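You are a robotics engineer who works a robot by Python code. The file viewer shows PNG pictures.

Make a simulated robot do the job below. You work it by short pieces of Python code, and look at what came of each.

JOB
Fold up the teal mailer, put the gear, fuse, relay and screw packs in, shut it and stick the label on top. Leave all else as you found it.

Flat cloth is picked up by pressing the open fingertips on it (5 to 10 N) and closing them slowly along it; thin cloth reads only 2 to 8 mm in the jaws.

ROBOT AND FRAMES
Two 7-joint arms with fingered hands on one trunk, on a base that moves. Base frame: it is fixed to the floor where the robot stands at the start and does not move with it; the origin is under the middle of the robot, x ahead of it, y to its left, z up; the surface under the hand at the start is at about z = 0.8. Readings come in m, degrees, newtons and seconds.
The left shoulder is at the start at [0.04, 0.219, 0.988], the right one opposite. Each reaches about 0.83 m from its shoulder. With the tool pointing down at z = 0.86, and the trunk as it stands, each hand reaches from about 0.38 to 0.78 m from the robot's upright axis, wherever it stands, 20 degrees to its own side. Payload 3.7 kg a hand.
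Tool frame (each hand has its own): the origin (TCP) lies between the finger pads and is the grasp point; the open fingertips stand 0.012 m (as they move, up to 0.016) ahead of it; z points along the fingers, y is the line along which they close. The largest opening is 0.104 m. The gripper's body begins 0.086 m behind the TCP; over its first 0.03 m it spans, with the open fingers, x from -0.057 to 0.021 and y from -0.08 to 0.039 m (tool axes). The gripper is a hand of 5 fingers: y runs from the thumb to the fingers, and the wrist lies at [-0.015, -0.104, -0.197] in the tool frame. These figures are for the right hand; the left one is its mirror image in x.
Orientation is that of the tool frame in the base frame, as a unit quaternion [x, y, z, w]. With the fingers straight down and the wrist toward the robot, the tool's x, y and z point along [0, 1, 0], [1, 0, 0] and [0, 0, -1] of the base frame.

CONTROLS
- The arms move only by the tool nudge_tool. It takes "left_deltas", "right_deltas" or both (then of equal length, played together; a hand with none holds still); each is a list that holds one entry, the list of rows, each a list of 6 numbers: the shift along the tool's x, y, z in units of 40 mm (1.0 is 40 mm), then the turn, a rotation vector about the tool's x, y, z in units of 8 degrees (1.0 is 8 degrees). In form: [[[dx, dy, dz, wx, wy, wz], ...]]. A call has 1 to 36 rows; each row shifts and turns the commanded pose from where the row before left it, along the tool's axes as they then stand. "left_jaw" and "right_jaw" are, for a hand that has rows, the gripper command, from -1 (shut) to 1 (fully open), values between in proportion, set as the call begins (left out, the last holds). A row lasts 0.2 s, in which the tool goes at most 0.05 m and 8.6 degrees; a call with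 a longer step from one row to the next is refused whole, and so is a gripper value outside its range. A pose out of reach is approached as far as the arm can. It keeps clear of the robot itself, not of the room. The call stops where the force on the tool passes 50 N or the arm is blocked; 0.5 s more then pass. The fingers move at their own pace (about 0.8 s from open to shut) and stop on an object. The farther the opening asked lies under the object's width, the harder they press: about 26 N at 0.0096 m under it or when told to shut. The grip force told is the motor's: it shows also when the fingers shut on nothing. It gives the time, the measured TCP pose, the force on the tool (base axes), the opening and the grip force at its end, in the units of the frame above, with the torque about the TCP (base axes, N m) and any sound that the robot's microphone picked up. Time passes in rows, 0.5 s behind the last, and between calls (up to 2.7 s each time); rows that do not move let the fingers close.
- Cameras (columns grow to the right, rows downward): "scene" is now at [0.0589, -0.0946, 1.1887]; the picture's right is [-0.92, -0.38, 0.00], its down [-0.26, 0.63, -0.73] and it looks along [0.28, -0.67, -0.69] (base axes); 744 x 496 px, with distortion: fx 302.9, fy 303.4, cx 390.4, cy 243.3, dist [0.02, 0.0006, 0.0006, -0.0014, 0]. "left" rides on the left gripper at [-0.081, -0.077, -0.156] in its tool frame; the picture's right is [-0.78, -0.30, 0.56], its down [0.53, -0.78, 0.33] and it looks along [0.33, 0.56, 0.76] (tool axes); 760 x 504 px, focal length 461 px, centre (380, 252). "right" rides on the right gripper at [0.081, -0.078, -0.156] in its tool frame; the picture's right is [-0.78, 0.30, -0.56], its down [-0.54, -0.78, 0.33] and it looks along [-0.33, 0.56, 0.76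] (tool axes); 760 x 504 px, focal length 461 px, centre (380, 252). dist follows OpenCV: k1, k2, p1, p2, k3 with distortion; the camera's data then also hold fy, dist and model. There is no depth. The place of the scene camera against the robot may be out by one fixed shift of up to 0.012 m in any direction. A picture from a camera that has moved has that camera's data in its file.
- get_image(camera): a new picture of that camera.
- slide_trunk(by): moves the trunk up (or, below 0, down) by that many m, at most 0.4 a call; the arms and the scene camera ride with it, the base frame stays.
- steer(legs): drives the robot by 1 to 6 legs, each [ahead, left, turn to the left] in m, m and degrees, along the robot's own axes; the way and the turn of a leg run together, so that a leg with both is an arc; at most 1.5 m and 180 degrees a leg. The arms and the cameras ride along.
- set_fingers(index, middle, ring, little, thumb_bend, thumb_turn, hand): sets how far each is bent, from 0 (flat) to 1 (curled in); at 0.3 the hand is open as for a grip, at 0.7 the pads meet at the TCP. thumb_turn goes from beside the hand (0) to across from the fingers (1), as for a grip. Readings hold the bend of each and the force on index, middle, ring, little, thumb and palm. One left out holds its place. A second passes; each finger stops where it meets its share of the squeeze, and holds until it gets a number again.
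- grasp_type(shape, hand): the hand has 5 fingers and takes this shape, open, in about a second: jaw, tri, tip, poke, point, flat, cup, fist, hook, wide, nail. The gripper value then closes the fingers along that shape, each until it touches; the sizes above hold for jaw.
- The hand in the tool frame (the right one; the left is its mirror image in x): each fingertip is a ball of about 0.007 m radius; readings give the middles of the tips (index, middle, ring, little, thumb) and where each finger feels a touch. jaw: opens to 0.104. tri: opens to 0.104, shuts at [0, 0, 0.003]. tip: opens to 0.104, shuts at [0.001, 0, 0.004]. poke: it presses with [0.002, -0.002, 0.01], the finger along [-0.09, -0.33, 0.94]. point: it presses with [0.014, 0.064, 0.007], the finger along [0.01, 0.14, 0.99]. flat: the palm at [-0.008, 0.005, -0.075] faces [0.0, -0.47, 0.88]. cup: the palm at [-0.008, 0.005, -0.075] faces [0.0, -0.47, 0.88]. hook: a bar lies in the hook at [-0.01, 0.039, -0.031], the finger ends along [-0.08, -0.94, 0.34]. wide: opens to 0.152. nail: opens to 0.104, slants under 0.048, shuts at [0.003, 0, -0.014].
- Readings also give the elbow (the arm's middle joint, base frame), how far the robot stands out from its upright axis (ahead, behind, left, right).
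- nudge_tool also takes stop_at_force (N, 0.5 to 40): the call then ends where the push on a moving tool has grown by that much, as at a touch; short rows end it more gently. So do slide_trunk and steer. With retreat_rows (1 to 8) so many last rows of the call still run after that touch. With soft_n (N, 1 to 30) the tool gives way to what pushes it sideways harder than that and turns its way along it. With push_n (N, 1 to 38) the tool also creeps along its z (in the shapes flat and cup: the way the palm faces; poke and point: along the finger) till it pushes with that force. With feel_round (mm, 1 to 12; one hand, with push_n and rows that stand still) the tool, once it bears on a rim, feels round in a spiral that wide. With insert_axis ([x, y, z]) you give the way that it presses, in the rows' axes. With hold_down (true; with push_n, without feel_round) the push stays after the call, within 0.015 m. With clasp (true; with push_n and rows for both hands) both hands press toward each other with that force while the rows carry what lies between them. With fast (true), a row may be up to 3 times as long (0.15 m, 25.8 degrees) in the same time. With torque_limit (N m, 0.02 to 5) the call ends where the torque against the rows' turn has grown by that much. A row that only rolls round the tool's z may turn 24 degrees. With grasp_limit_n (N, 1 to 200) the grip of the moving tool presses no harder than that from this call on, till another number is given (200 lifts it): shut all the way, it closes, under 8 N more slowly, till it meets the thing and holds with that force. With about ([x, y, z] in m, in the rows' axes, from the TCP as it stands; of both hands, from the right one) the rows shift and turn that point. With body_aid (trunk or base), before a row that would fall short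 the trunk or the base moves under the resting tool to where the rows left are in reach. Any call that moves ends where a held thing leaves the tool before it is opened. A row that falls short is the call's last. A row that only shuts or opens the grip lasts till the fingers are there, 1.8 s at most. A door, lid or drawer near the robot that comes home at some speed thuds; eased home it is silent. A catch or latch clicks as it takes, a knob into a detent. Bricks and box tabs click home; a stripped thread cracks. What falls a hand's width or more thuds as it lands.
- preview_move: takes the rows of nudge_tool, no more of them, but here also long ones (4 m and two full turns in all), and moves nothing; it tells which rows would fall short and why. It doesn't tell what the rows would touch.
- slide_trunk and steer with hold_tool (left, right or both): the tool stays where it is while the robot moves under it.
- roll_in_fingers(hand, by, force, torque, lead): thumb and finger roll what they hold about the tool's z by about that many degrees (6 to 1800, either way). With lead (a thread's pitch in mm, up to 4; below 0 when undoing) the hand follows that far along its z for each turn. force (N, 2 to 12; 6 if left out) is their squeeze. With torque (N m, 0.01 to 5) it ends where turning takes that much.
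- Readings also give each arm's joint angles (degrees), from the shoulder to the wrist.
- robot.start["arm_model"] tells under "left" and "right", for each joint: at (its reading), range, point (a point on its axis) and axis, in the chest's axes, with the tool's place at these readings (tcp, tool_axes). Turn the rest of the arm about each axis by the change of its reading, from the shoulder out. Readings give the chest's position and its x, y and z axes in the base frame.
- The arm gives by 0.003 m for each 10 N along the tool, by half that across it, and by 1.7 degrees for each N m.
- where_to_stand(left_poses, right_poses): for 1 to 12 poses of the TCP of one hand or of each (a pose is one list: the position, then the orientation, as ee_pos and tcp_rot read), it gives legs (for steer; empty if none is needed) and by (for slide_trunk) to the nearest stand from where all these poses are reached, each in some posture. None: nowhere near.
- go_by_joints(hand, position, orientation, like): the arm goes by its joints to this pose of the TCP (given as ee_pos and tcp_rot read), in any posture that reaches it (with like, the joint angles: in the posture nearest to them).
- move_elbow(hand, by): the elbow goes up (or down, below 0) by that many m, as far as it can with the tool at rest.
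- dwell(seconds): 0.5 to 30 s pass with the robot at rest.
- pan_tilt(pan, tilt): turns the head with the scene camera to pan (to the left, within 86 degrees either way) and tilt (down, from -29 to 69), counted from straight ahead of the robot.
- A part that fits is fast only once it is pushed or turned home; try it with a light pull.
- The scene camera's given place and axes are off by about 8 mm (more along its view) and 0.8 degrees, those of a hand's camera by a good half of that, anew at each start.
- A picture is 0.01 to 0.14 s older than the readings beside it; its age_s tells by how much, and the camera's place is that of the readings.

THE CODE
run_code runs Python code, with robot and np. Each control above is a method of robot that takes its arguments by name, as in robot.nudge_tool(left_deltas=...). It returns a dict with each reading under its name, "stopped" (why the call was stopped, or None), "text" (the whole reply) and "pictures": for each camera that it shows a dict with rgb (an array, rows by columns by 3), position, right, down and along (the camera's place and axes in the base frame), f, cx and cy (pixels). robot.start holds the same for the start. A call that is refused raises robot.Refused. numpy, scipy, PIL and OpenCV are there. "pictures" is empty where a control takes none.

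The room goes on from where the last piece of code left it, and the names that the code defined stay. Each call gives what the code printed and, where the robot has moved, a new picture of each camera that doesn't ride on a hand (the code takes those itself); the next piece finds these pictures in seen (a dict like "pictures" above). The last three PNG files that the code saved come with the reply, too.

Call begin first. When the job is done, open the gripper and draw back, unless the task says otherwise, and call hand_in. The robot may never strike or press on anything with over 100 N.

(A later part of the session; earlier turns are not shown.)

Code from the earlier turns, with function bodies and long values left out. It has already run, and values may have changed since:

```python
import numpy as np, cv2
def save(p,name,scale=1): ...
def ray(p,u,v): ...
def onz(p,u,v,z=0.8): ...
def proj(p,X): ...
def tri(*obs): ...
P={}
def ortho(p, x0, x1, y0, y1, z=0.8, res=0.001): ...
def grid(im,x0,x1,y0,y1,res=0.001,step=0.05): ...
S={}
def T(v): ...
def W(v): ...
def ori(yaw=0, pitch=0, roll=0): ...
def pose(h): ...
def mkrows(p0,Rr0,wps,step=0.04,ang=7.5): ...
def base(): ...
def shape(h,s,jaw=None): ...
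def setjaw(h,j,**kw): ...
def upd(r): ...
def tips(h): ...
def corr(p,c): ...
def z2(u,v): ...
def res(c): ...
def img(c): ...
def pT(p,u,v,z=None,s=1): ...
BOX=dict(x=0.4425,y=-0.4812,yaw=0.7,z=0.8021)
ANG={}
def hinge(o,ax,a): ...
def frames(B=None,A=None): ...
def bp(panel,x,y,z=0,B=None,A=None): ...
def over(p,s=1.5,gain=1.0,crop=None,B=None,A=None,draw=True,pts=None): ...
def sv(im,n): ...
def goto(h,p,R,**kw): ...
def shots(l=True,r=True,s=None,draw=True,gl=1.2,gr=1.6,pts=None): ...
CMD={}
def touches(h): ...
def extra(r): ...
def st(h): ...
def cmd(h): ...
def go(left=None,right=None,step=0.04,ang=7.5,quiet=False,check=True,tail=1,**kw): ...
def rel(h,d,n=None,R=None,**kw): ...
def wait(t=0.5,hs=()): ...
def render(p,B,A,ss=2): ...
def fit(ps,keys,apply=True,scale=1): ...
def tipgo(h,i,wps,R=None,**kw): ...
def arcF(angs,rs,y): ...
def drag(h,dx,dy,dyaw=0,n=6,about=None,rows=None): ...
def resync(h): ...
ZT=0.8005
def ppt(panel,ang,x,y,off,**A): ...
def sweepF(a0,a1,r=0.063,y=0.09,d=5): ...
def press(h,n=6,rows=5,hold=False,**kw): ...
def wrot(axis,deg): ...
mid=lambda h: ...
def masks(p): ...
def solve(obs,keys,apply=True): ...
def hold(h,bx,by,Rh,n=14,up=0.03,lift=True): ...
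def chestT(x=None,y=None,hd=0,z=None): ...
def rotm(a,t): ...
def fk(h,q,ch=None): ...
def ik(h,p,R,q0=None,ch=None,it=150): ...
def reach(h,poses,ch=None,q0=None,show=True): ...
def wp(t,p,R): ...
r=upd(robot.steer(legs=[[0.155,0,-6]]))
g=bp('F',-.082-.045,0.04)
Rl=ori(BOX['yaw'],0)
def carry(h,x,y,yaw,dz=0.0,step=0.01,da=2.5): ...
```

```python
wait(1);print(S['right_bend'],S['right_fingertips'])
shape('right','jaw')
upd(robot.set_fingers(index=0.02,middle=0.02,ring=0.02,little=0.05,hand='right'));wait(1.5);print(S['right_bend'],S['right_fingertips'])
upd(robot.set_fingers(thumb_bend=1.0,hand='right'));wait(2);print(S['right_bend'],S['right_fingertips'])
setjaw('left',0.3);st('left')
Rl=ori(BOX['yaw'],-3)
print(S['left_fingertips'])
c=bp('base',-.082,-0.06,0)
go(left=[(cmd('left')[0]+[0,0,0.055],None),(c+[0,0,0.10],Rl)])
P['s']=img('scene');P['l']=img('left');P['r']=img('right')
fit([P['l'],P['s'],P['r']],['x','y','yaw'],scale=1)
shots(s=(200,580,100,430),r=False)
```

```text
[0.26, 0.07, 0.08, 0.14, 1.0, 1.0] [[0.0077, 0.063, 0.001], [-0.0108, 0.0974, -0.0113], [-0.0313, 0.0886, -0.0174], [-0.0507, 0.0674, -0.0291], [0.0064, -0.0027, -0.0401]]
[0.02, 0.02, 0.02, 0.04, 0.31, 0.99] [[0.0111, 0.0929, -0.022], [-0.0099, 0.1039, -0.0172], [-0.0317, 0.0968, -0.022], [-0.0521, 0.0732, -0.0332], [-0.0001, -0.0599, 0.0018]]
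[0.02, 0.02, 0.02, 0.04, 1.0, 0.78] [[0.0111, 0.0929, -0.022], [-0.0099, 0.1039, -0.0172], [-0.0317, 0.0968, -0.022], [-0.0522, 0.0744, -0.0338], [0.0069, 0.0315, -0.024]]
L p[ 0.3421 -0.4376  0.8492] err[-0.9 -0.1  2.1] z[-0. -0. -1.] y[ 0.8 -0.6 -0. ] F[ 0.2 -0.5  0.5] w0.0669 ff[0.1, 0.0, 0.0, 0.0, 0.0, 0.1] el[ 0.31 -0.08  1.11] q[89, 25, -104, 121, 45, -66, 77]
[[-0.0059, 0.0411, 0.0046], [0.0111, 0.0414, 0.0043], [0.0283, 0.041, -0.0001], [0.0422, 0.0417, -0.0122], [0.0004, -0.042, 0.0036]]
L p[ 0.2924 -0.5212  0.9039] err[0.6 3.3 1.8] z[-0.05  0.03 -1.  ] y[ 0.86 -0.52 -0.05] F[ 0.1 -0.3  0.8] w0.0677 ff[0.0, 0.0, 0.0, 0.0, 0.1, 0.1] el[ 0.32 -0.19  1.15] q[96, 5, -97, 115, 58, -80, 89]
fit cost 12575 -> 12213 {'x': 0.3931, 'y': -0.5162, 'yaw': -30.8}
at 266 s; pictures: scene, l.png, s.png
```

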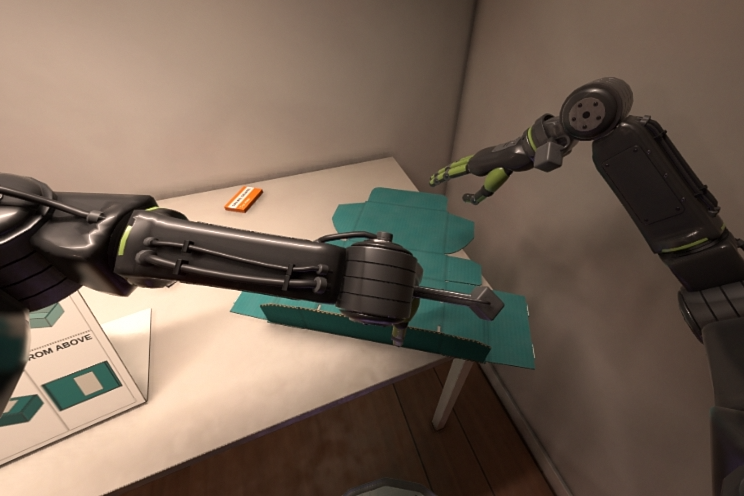

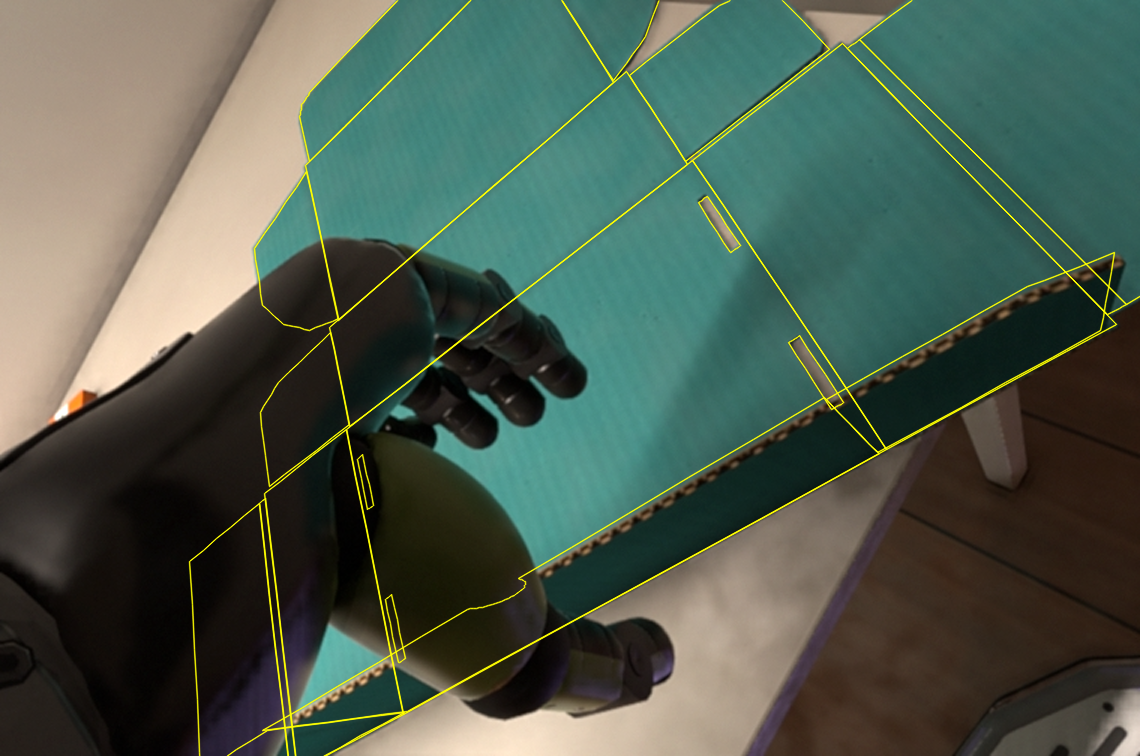

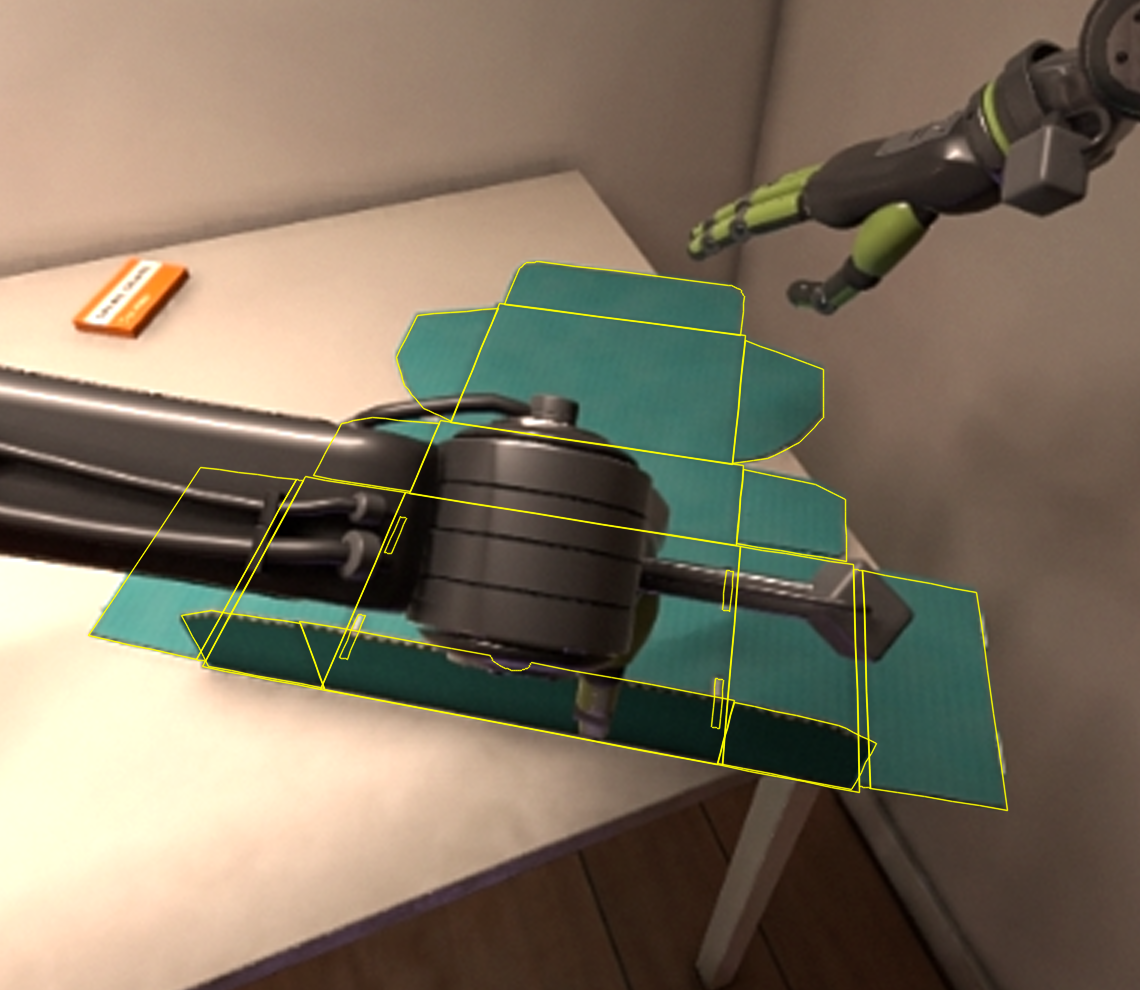

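```python
ANG['F']=88
Rl=ori(BOX['yaw'],-3)
tipgo('left',1,[(bp('base',-.036,-0.05,0.04),Rl,3),(bp('base',-.036,-0.05,0.013),Rl,4)])
press('left',16,8,insert_axis=list(Rl.T@[0,0,-1.]))
tipgo('right',1,[([0.482,-0.808,0.90],ori(30,-15)),([0.482,-0.808,0.83],ori(30,-20))])
print(tips('right'),S['stands out'])
shots(s=(300,640,100,430),l=False)
```

```text
L p[ 0.2971 -0.5295  0.8234] err[ 1.5 -0.2  1.8] z[-0.04  0.03 -1.  ] y[ 0.86 -0.51 -0.05] F[ 0.8 -0.  -0.5] w0.0677 ff[0.0, 0.1, 0.1, 0.0, 0.0, 0.0] el[ 0.32 -0.2   1.1 ] q[88, 2, -106, 110, 47, -74, 93]
     tip [ 0.3381 -0.5411  0.817 ]
L p[ 0.2972 -0.5296  0.8154] z[-0.02  0.01 -1.  ] y[ 0.86 -0.51 -0.02] F[-2.7  3.2 16.3] w0.0656 ff[6.3, 10.4, 0.0, 0.0, 0.1, 0.1] el[ 0.32 -0.2   1.1 ] q[87, 2, -107, 110, 44, -74, 94]
     touch [(0, array([-0.0098,  0.0431,  0.0107]), array([ 0.329 , -0.5599,  0.8036])), (1, array([0.0087, 0.0394, 0.0108]), array([ 0.3353, -0.5421,  0.8036]))]
R p[ 0.3892 -0.8496  0.8484] err[ 1.8  1.6 -1. ] z[-0.3  -0.17 -0.94] y[ 0.81  0.47 -0.34] F[-0.2 -0.3  0.3] w0.0542 ff[0.0, 0.2, 0.0, 0.1, 0.0, 0.0] el[ 0.08 -0.88  1.01] q[46, 57, -31, 81, 72, -89, -26]
     tip [ 0.4836 -0.8062  0.8287]
[[ 0.4656 -0.7924  0.837 ]
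 [ 0.4836 -0.8062  0.8287]
 [ 0.4902 -0.8276  0.8357]
 [ 0.485  -0.8542  0.8544]
 [ 0.4131 -0.8308  0.853 ]] [0.592, 0.371, 0.28, 0.554]
at 273 s; pictures: scene, r.png, s.png
```

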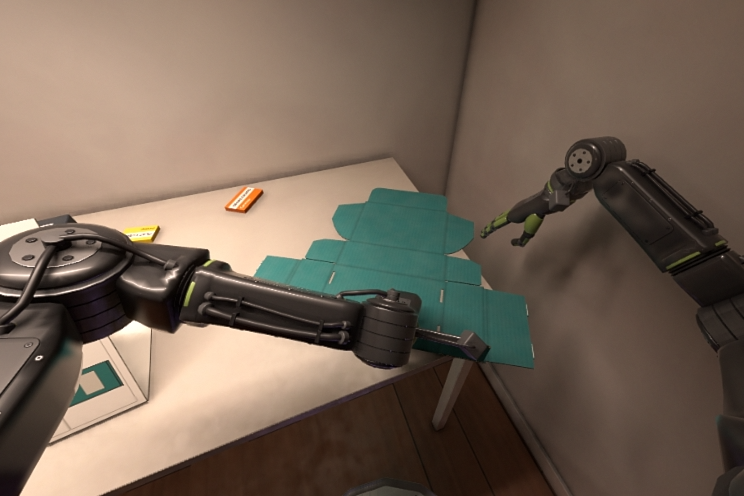

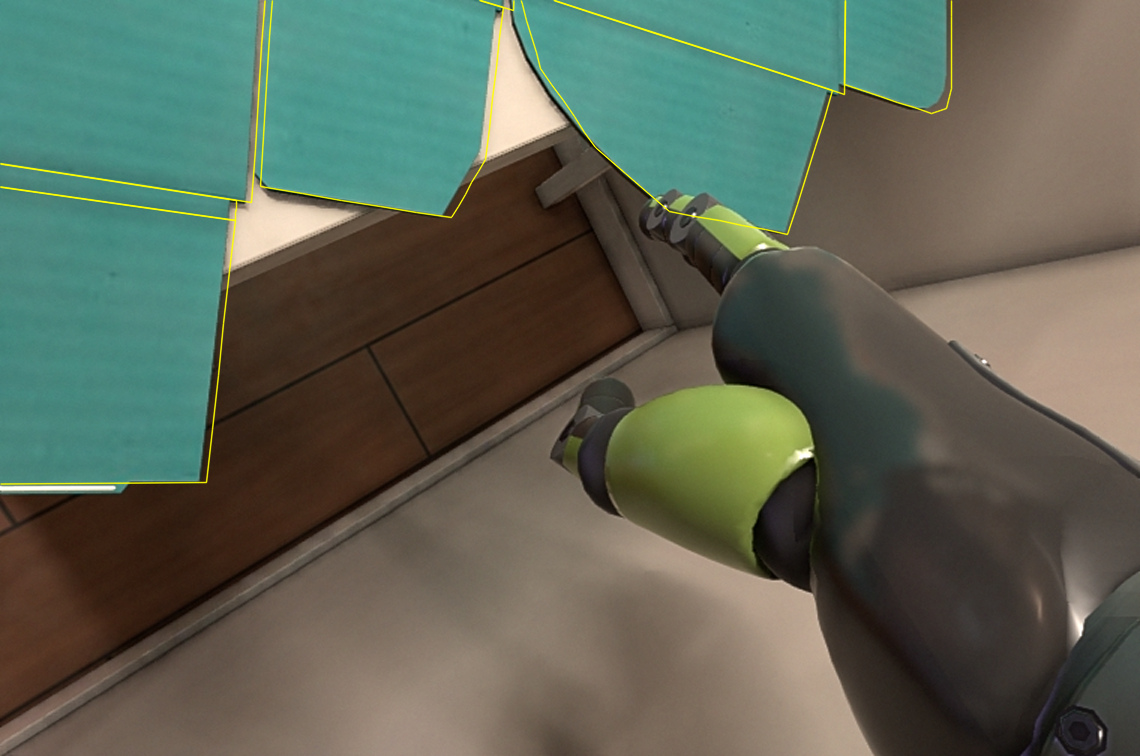

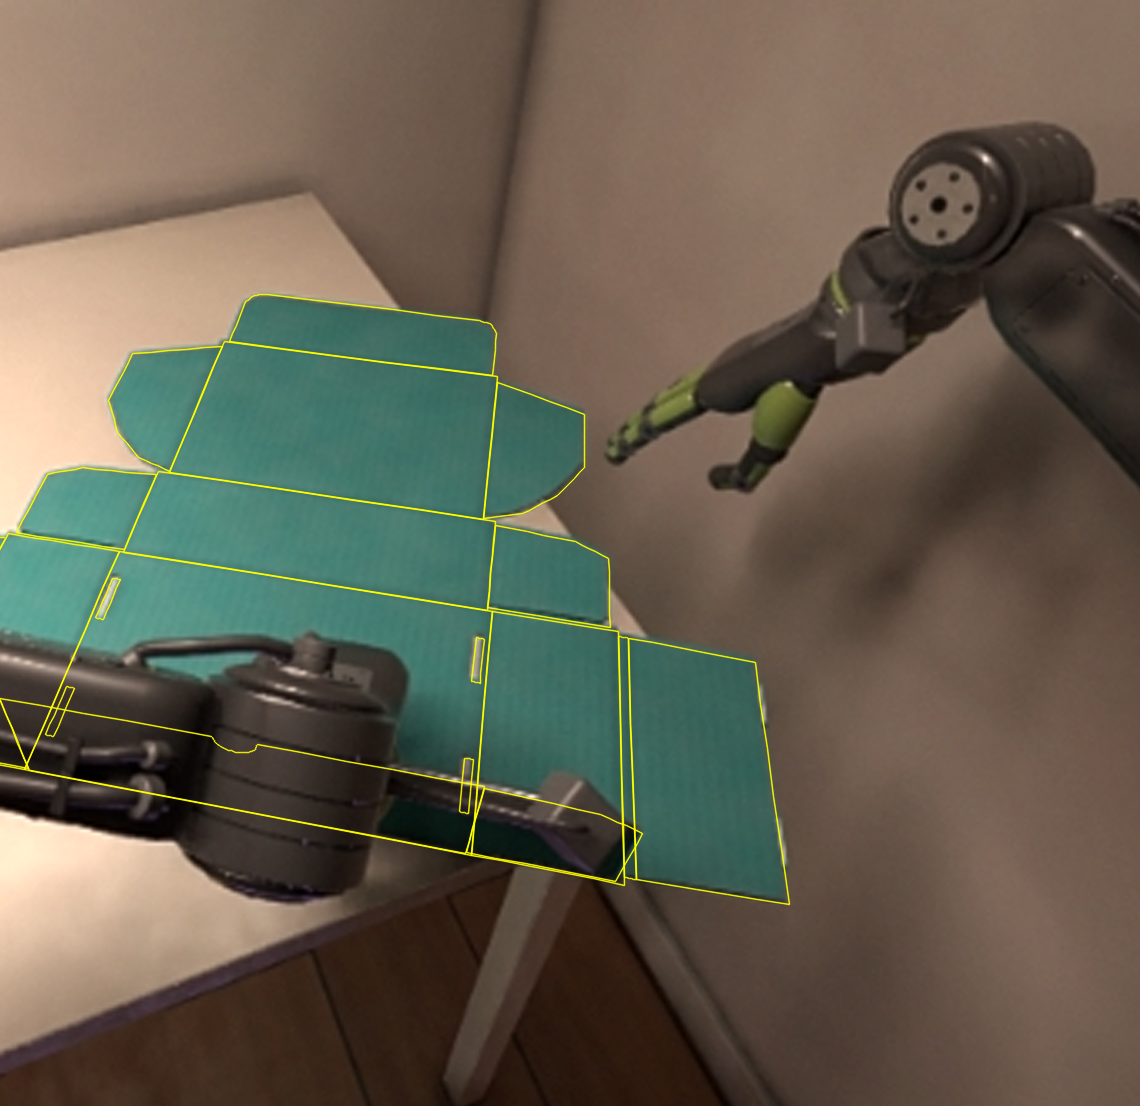

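```python
for uv in [(0,728),(320,535),(645,335)]: print(pT(P['r'],*uv,z=0,s=1.5))
for uv in [(230,270),(560,128)]: print('edge',pT(P['r'],*uv,z=ZT,s=1.5))
def links(h):
    _,_,pts,_=fk(h,S[h+'_joint angles']);print('   ',h,'elbow',np.round(pts[3],3),'wrist',np.round(pts[5],3))
tipgo('right',1,[([0.482,-0.808,0.776],ori(30,-20),4),([0.50,-0.793,0.774],ori(32,-14),3),([0.518,-0.776,0.78],ori(33,-4),4)]);links('right')
tipgo('right',1,[([0.522,-0.770,0.81],ori(35,0),4),([0.524,-0.76,0.84],ori(38,3),4)]);links('right')
ANG['B']=15
shots(s=(300,640,100,430),l=False)
```

```text
[-0.059  -0.9952  0.    ]
[ 0.3391 -0.9906  0.    ]
[ 0.9503 -0.9775  0.    ]
edge [ 0.3448 -0.7489  0.8005]
edge [ 0.4674 -0.7458  0.8005]
R p[ 0.4248 -0.8272  0.7698] err[ 0.2 -2.4 -0.3] z[-0.06 -0.04 -1.  ] y[ 0.84  0.54 -0.08] F[-0.6 -0.2 -0.5] w0.0542 ff[0.0, 1.5, 0.1, 0.0, 0.1, 0.1] el[ 0.07 -0.86  0.96] q[33, 53, -26, 77, 77, -67, -37]
     touch [(1, array([-0.0096,  0.0882, -0.048 ]), array([ 0.507 , -0.7856,  0.811 ]))]
     tip [ 0.5184 -0.7787  0.7791]
    right elbow [ 0.065 -0.863  0.965] wrist [ 0.357 -0.886  0.976]
R p[ 0.4391 -0.8169  0.8174] err[ 2.3 -1.3  0. ] z[ 0.04  0.03 -1.  ] y[0.79 0.61 0.05] F[-0.4 -1.4 -1.3] w0.0601 ff[2.7, 0.0, 0.1, 0.1, 0.0, 0.0] el[ 0.07 -0.87  0.97] q[35, 54, -22, 78, 84, -69, -43]
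     touch [(0, array([ 0.0153,  0.0924, -0.0415]), array([ 0.5013, -0.7497,  0.8634]))]
     tip [ 0.5278 -0.763   0.8399]
    right elbow [ 0.066 -0.866  0.972] wrist [ 0.355 -0.897  1.011]
at 280 s; pictures: scene, r.png, s.png
```

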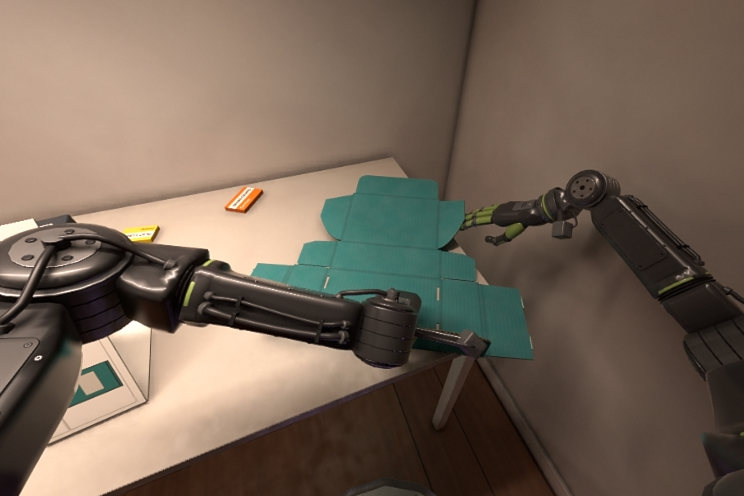

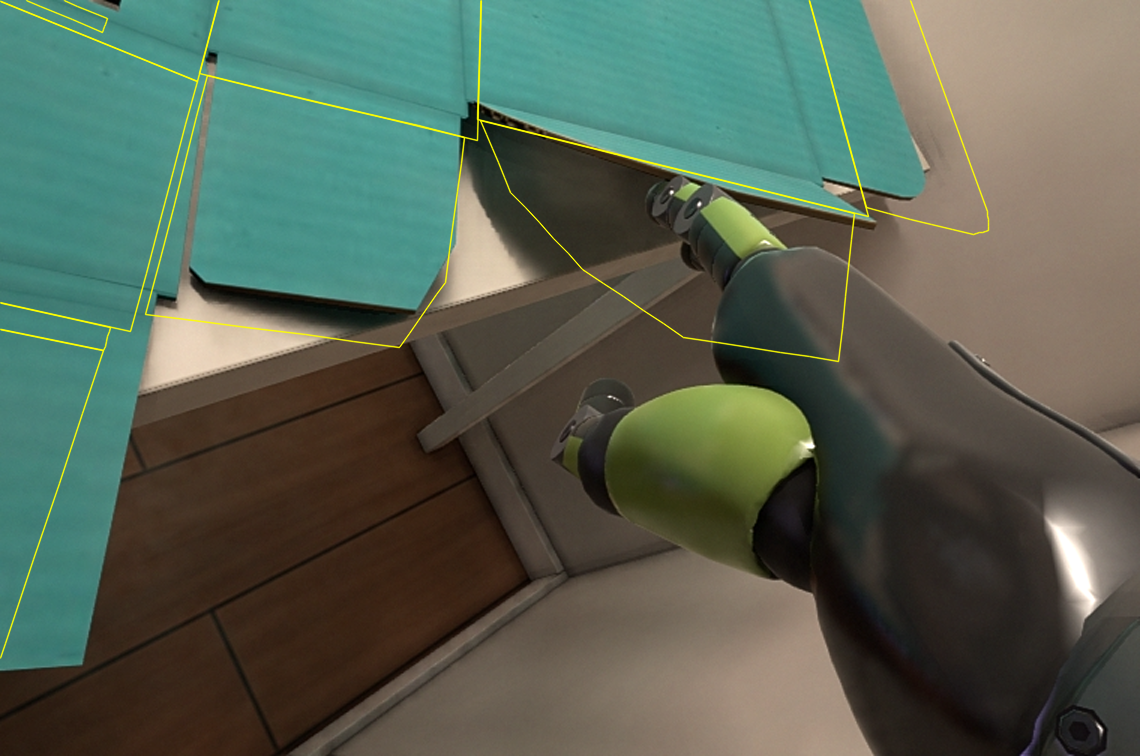

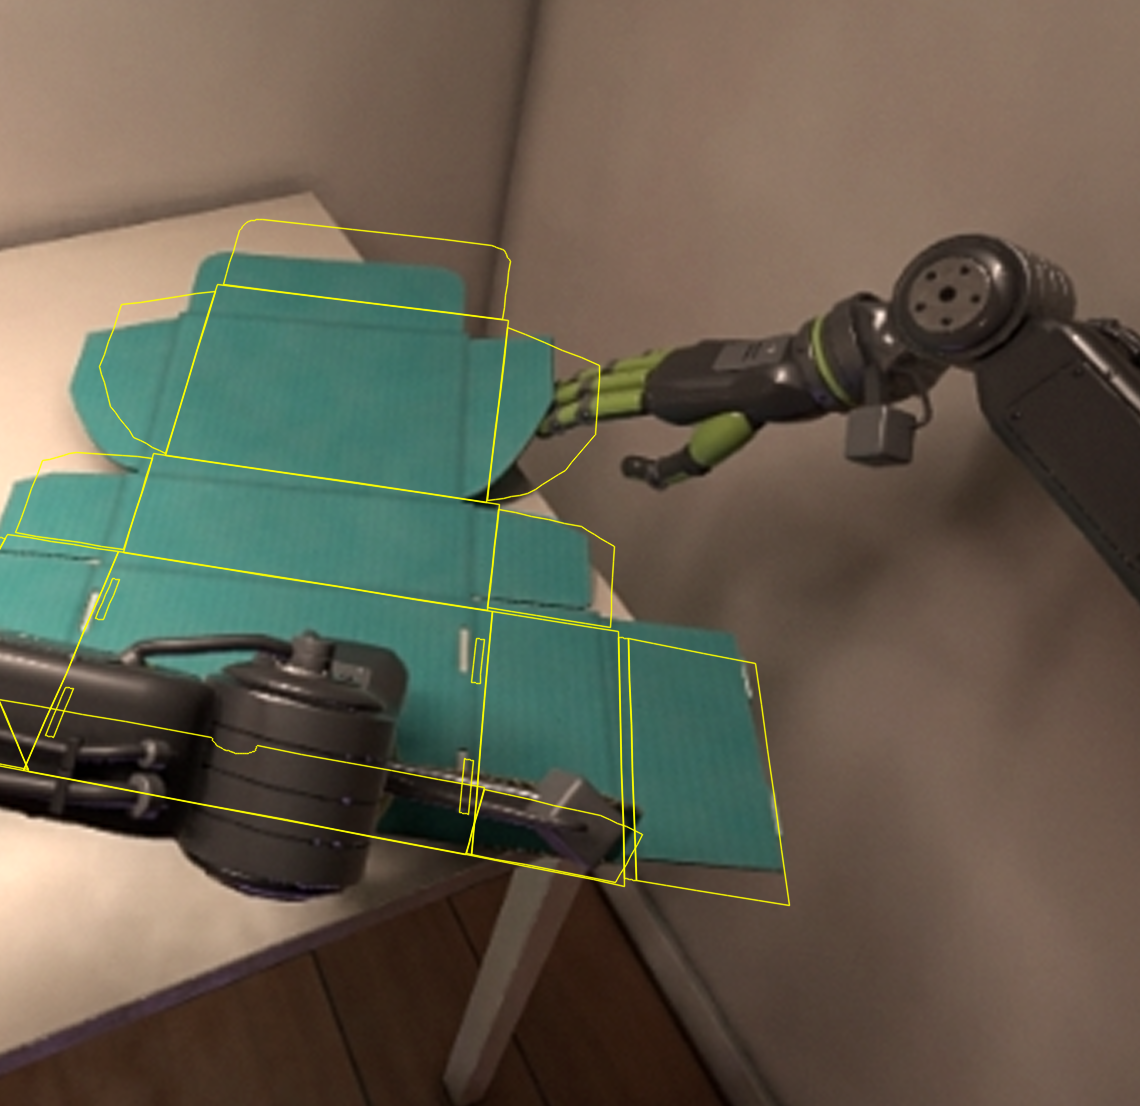

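```python
P['l']=img('left')
BOX.update(yaw=-26,x=0.396,y=-0.511);ANG.update(B=8,wR=35,lid=0)
fit([P['l'],P['s'],P['r']],['x','y','yaw','B','wR','lid'],scale=1.5)
def inbox(x):
    M=frames()['base'];return M[:3,:3].T@(np.array(x)-M[:3,3])
def inpanel(k,x):
    M=frames()[k];return M[:3,:3].T@(np.array(x)-M[:3,3])
print([inpanel('wR',t) for t in tips('right')[:3]])
print([inbox(t) for t in tips('right')[:3]])
shots(s=(300,640,100,430))
```

```text
fit cost 28109 -> 10947 {'x': 0.3896, 'y': -0.5102, 'yaw': -26.9, 'B': 6.4, 'wR': 41.8, 'lid': 5.5}
[array([ 0.2189, -0.1644, -0.0093]), array([ 0.2423, -0.1588, -0.0237]), array([ 0.258 , -0.1712, -0.0333])]
[array([ 0.2117, -0.1576,  0.0472]), array([ 0.2375, -0.1631,  0.0378]), array([ 0.2526, -0.1787,  0.0422])]
at 280 s; pictures: l.png, r.png, s.png
```

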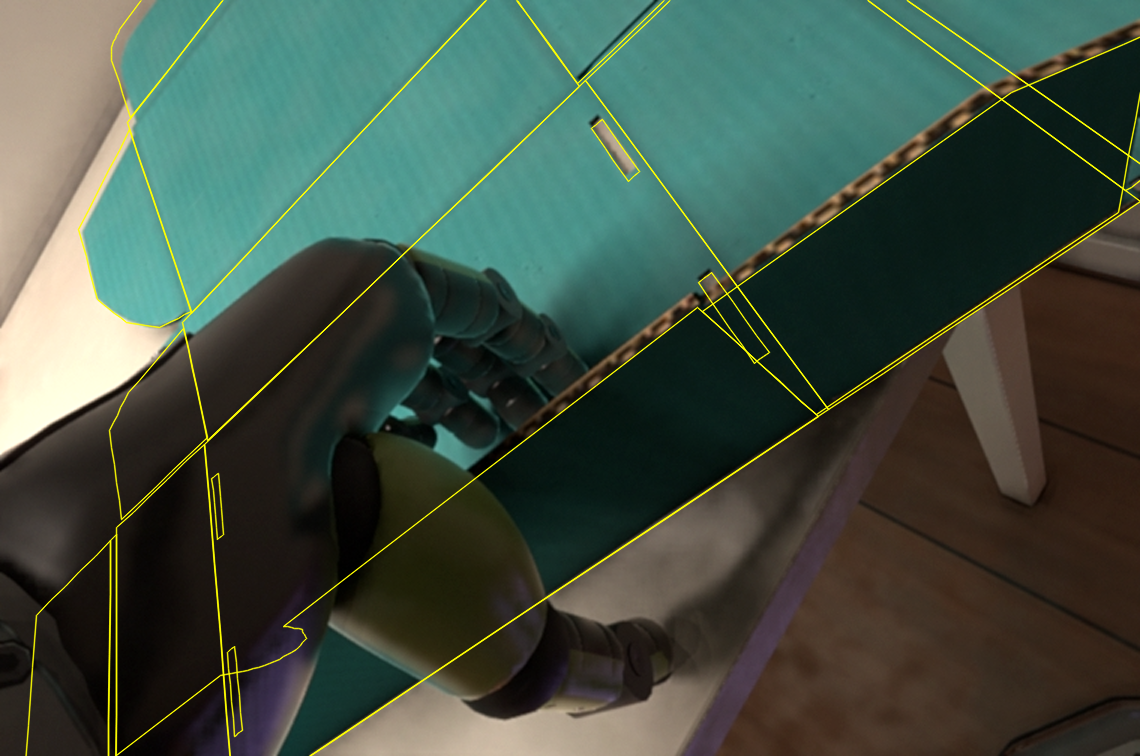

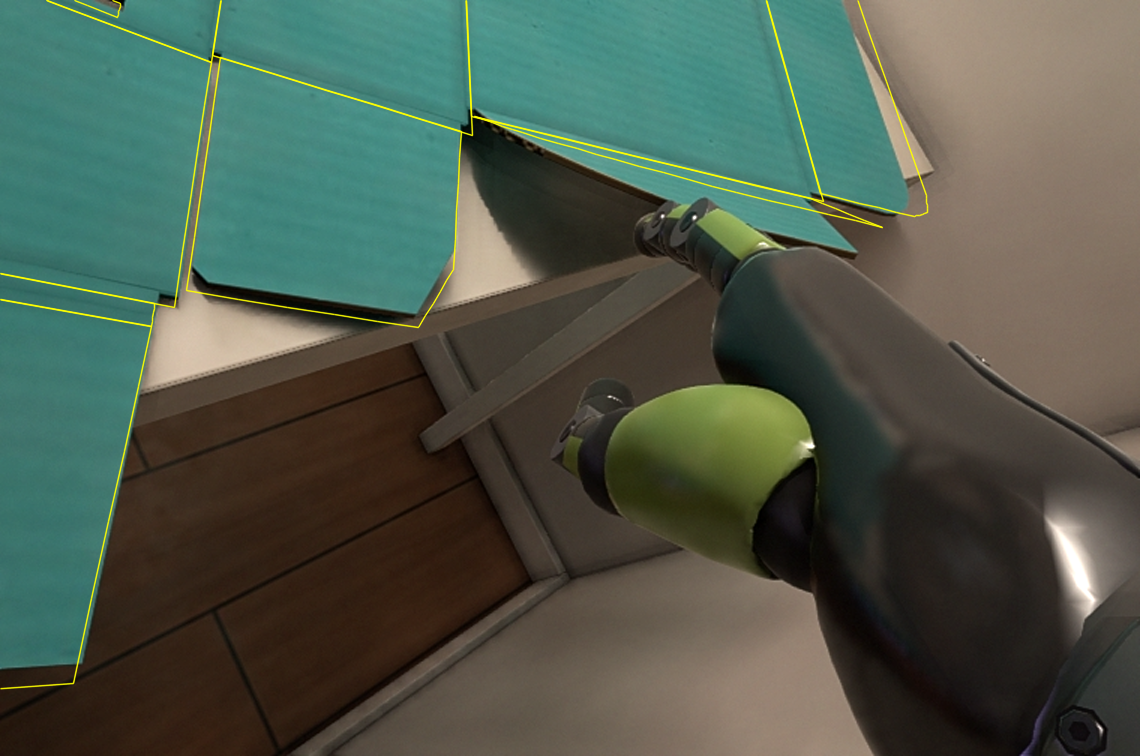

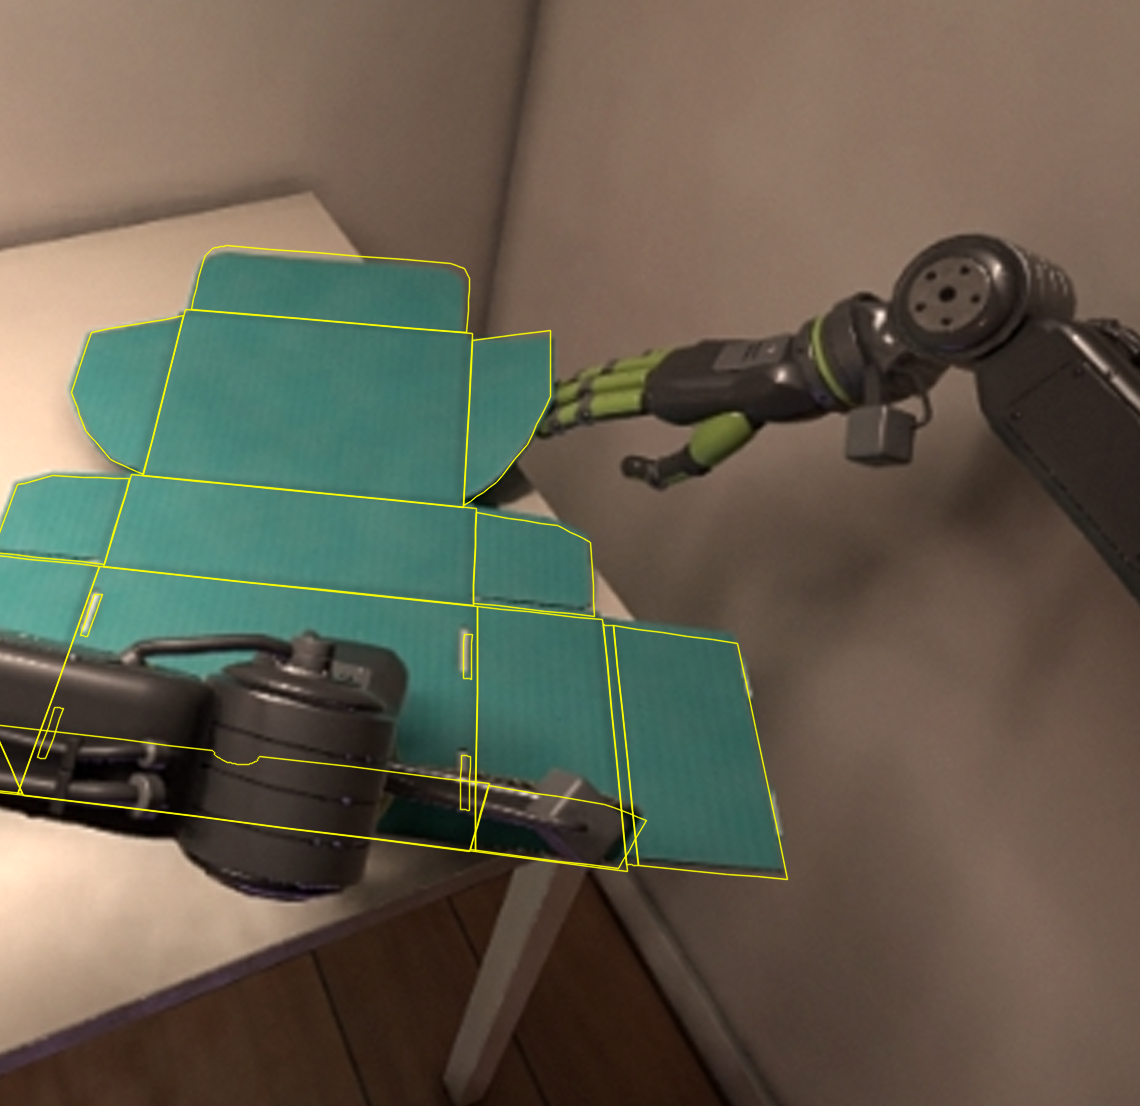

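```python
wait(0.5,['right'])
tm=np.array([-0.0099,0.1039,-0.0172])
def bx(x,y,z): return bp('base',x,y,z)
tipgo('right',tm,[(bx(0.237,-0.13,0.024),ori(45,0),5),(bx(0.236,-0.095,0.015),ori(50,-1),5)]);links('right')
tipgo('right',tm,[(bx(0.228,-0.085,0.035),ori(52,4),4),(bx(0.222,-0.08,0.055),ori(55,10),4)]);links('right');st('left')
P['s']=img('scene');P['l']=img('left');P['r']=img('right')
ANG.update(B=28,wR=20,lid=-8)
fit([P['l'],P['s'],P['r']],['x','y','yaw','B','wR','lid'],scale=1.5)
shots(s=(250,640,100,430))
```

```text
R p[ 0.4374 -0.8174  0.8159] err[ 0.5 -1.8 -1.5] z[ 0.04  0.03 -1.  ] y[0.79 0.61 0.05] F[ 0.1 -0.9 -2.1] w0.0536 ff[0.1, 1.5, 0.1, 0.0, 0.0, 0.1] el[ 0.07 -0.87  0.97] q[35, 54, -22, 77, 84, -70, -43]
     touch [(1, array([-0.0069,  0.0959, -0.0395]), array([ 0.5158, -0.7652,  0.8597]))]
R p[ 0.4831 -0.7758  0.8025] err[ 0.5 -0.7  0.8] z[-0.01 -0.02 -1.  ] y[ 0.64  0.77 -0.02] F[-1.1 -0.7 -1.6] w0.0552 ff[1.8, 0.0, 0.1, 0.0, 0.0, 0.0] el[ 0.14 -0.83  0.97] q[49, 42, -30, 62, 80, -77, -56]
     touch [(0, array([ 0.0098,  0.0903, -0.0432]), array([ 0.5339, -0.6995,  0.8439]))]
     tip [ 0.5575 -0.7021  0.8177]
    right elbow [ 0.14  -0.824  0.973] wrist [ 0.429 -0.861  1.003]
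R p[ 0.4865 -0.7609  0.8213] err[ 0.1 -3.3 -0.8] z[ 0.1   0.13 -0.99] y[0.57 0.81 0.16] F[ 2.2 -4.1 -1.6] w0.0554 ff[4.0, 0.0, 0.1, 0.0, 0.1, 0.0] el[ 0.13 -0.83  0.97] q[46, 42, -25, 62, 88, -77, -63]
     touch [(0, array([ 0.0112,  0.1039, -0.0244]), array([ 0.5343, -0.674 ,  0.8624]))]
     tip [ 0.5522 -0.6853  0.8553]
    right elbow [ 0.133 -0.824  0.966] wrist [ 0.42  -0.877  1.001]
L p[ 0.2999 -0.5302  0.8159] z[-0.01  0.02 -1.  ] y[ 0.86 -0.51 -0.02] F[ 0.2  3.8 16.4] w0.0662 ff[0.2, 17.2, 0.1, 0.0, 0.0, 0.0] el[ 0.32 -0.2   1.1 ] q[87, 2, -107, 110, 44, -75, 94]
     touch [(1, array([0.0091, 0.0398, 0.0118]), array([ 0.3387, -0.5422,  0.8034]))]
fit cost 79477 -> 11403 {'x': 0.3832, 'y': -0.4994, 'yaw': -15.5, 'B': 28.0, 'wR': -3.1, 'lid': -10.0}
at 286 s; pictures: scene, l.png, r.png, s.png
```

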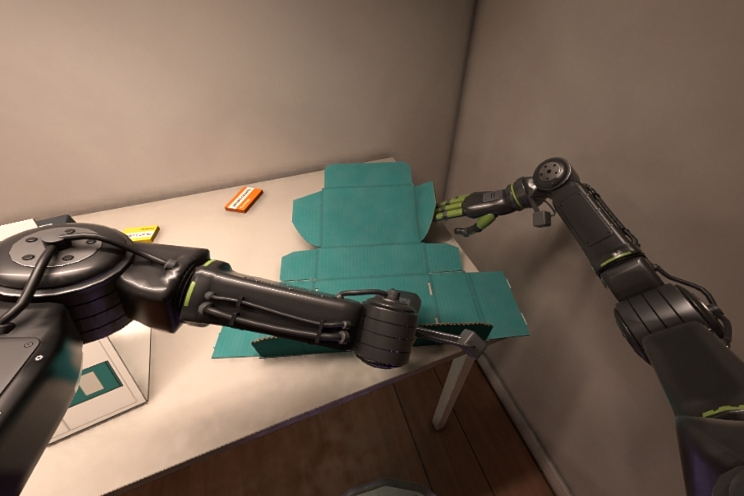

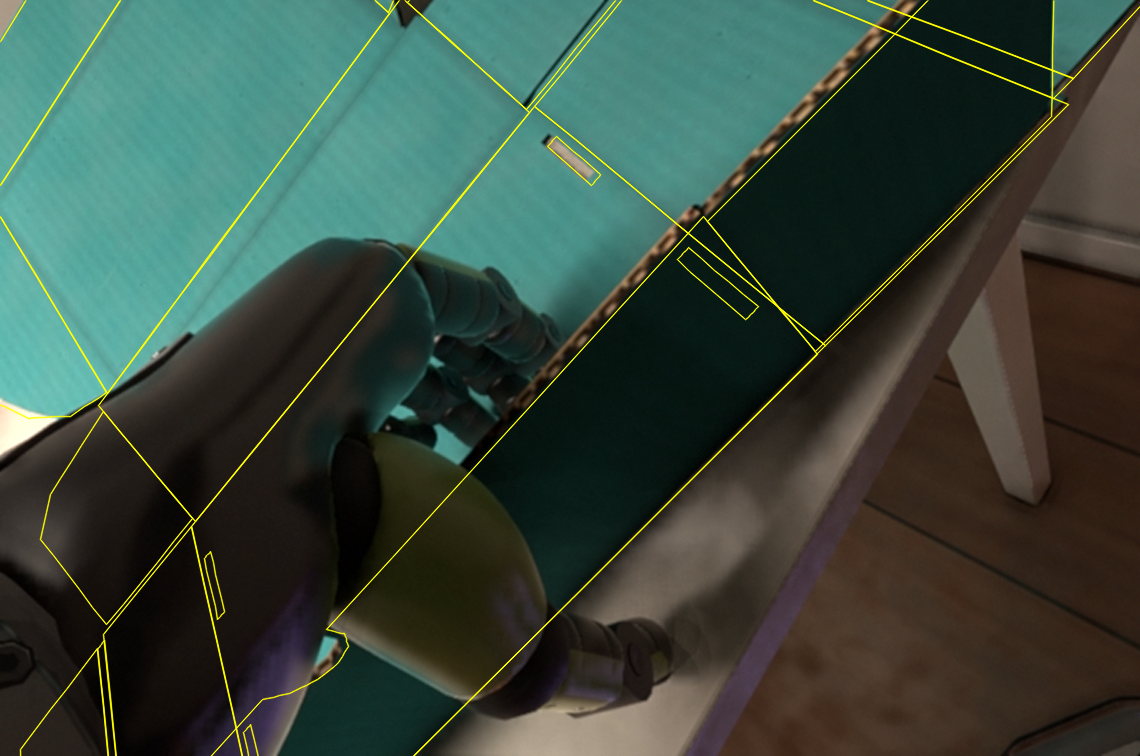

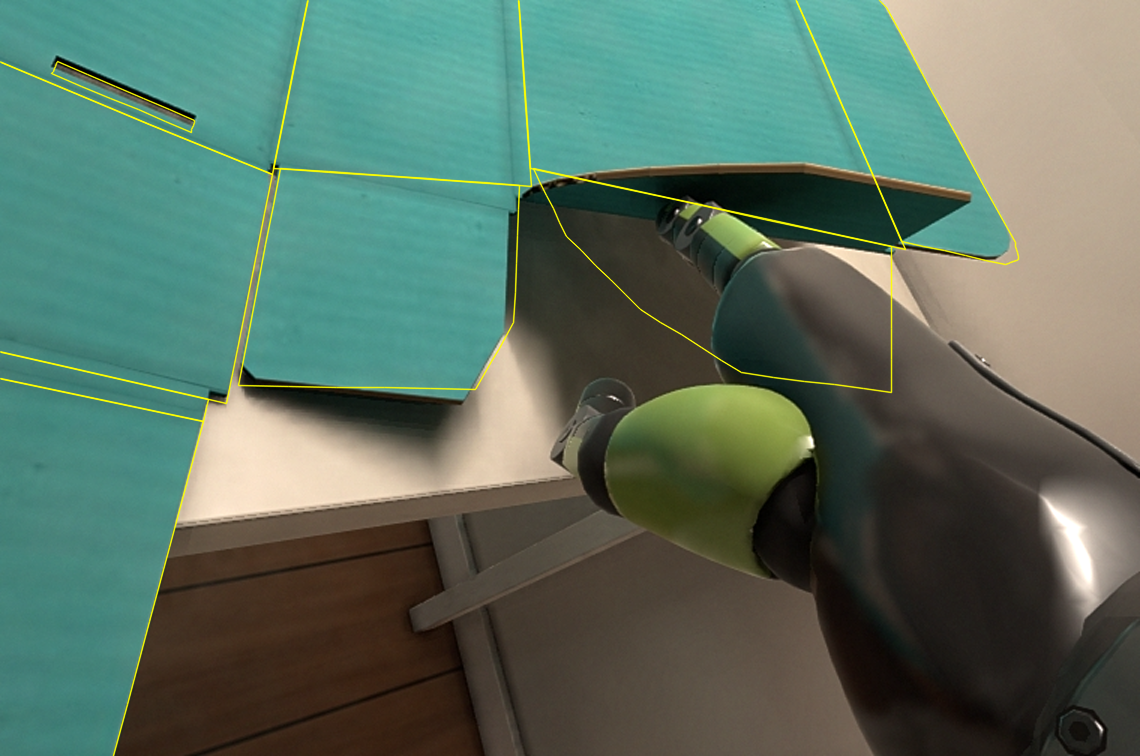

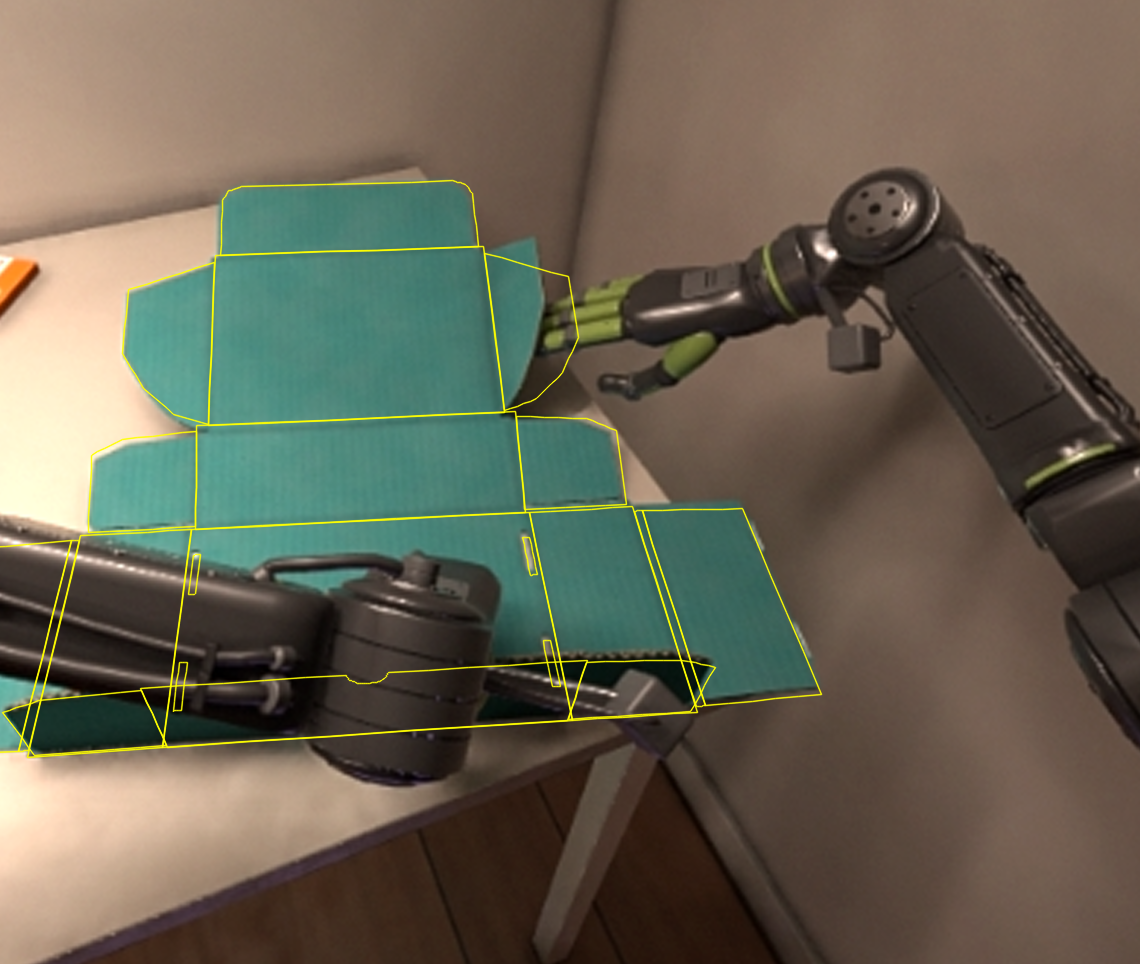

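```python
ANG.update(B=20,lid=0,wR=55)
solve([(P['r'],970,193,1.5,(0,0),'wR',.288,-.1825),(P['r'],806,163,1.5,(0,0),'wR',.228,-.1825),(P['r'],513,212,1.5,(0,0),'B',.161,-.122),(P['r'],902,241,1.5,(0,0),'lid',.32,-.1135)],['B','lid','wR'])
press('left',27,5,insert_axis=list(pose('left')[1].T@[0,0,-1.]))
P['s']=img('scene');P['l']=img('left');P['r']=img('right')
fit([P['l'],P['s'],P['r']],['x','y','yaw'],scale=1)
ti=np.array([0.0111,0.0929,-0.022]);print(inbox(tips('right')[0]))
ya=BOX['yaw']
tipgo('right',ti,[(bx(0.235,-0.137,0.032),ori(ya+72,0),2),(bx(0.25,-0.12,0.019),ori(ya+74,-5),2),(bx(0.25,-0.065,0.019),ori(ya+76,-5),3),(bx(0.235,-0.06,0.05),ori(ya+78,6),3)]);links('right');st('left')
P['s']=img('scene');P['l']=img('left');P['r']=img('right')
ANG.update(B=25,wR=40,lid=-6)
fit([P['l'],P['s'],P['r']],['x','y','yaw'],scale=1.5)
shots(s=(250,640,100,430))
```

```text
{'B': 16.4, 'lid': 7.1, 'wR': 60.2} res [ 6.5 -0.9 -2.1  0.9  5.5  5.5  1.7  6.2]
L p[ 0.2992 -0.5303  0.8149] z[-0.    0.01 -1.  ] y[ 0.86 -0.5  -0.  ] F[-1.4  6.4 26.9] w0.0673 ff[10.6, 16.9, 0.0, 0.1, 0.0, 0.1] el[ 0.32 -0.2   1.1 ] q[86, 2, -107, 110, 42, -75, 95]
     touch [(0, array([-0.0088,  0.0436,  0.012 ]), array([ 0.3324, -0.5598,  0.8027])), (1, array([0.0074, 0.0391, 0.0121]), array([ 0.3367, -0.5435,  0.8027]))]
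fit cost 47488 -> 47347 {'x': 0.3839, 'y': -0.4989, 'yaw': -15.6}
[ 0.1834 -0.1338  0.057 ]
PREVIEW: right hand would fall short: row 4 (row 4: the arm is stretched; short by 0.005 m and 1.0 degrees; another posture of the arm reaches the last pose; with body_aid the robot looks for a place from which the rows are in reach)
right fingertips at the last pose, as now bent (base frame): [[0.311, -0.799, 0.849], [0.334, -0.813, 0.841], [0.346, -0.831, 0.852], [0.341, -0.861, 0.861], [0.27, -0.848, 0.838]]
Traceback (most recent call last):
  File "code48", line 9, in <module>
    tipgo('right',ti,[(bx(0.235,-0.137,0.032),ori(ya+72,0),2),(bx(0.25,-0.12,0.019),ori(ya+74,-5),2),(bx(0.25,-0.065,0.019),ori(ya+76,-5),3),(bx(0.235,-0.06,0.05),ori(ya+78,6),3)]);links('right');st('left')
    ~~~~~^^^^^^^^^^^^^^^^^^^^^^^^^^^^^^^^^^^^^^^^^^^^^^^^^^^^^^^^^^^^^^^^^^^^^^^^^^^^^^^^^^^^^^^^^^^^^^^^^^^^^^^^^^^^^^^^^^^^^^^^^^^^^^^^^^^^^^^^^^^^^^^^^^^^^^^^^^^^^^^^^^^^^^^^^^^
  File "code21", line 14, in tipgo
    r=go(**{h:out},**kw)
  File "code16", line 40, in go
    print('PREVIEW:',pv['text']); raise Exception('unreachable')
                                  ^^^^^^^^^^^^^^^^^^^^^^^^^^^^^^
Exception: unreachable
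at 289 s; pictures: scene
```

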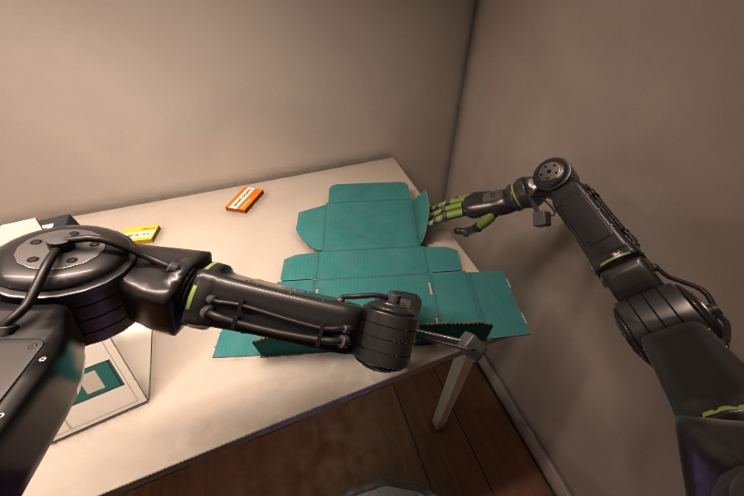

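```python
wait(0.5,['left','right'])
P['s']=img('scene');P['l']=img('left');P['r']=img('right')
ANG.update(B=8,wR=80,lid=0)
fit([P['l'],P['s'],P['r']],['x','y','yaw','B','lid'],scale=1)
shots(s=(250,640,100,430),l=False)
```

```text
L p[ 0.2991 -0.5304  0.8146] z[ 0.    0.01 -1.  ] y[ 0.86 -0.5  -0.  ] F[-2.3  7.7 28.2] w0.0673 ff[7.1, 21.0, 0.0, 0.0, 0.0, 0.0] el[ 0.32 -0.2   1.09] q[86, 2, -108, 110, 42, -75, 95]
     touch [(0, array([-0.0105,  0.0439,  0.0125]), array([ 0.3318, -0.5615,  0.8019])), (1, array([0.0086, 0.0407, 0.0121]), array([ 0.3386, -0.5434,  0.8024]))]
R p[ 0.4868 -0.7586  0.8229] err[ 0.4 -1.   0.8] z[ 0.1   0.14 -0.99] y[0.57 0.81 0.17] F[-0.8 -1.6 -0.7] w0.0555 ff[0.0, 2.2, 0.0, 0.1, 0.1, 0.1] el[ 0.13 -0.83  0.97] q[46, 42, -25, 62, 88, -77, -64]
     touch [(1, array([-0.0033,  0.1101, -0.0149]), array([ 0.5503, -0.6737,  0.856 ]))]
fit cost 10695 -> 10138 {'x': 0.3836, 'y': -0.4985, 'yaw': -15.4, 'B': 7.3, 'lid': 0.6}
at 289 s; pictures: scene, r.png, s.png
```

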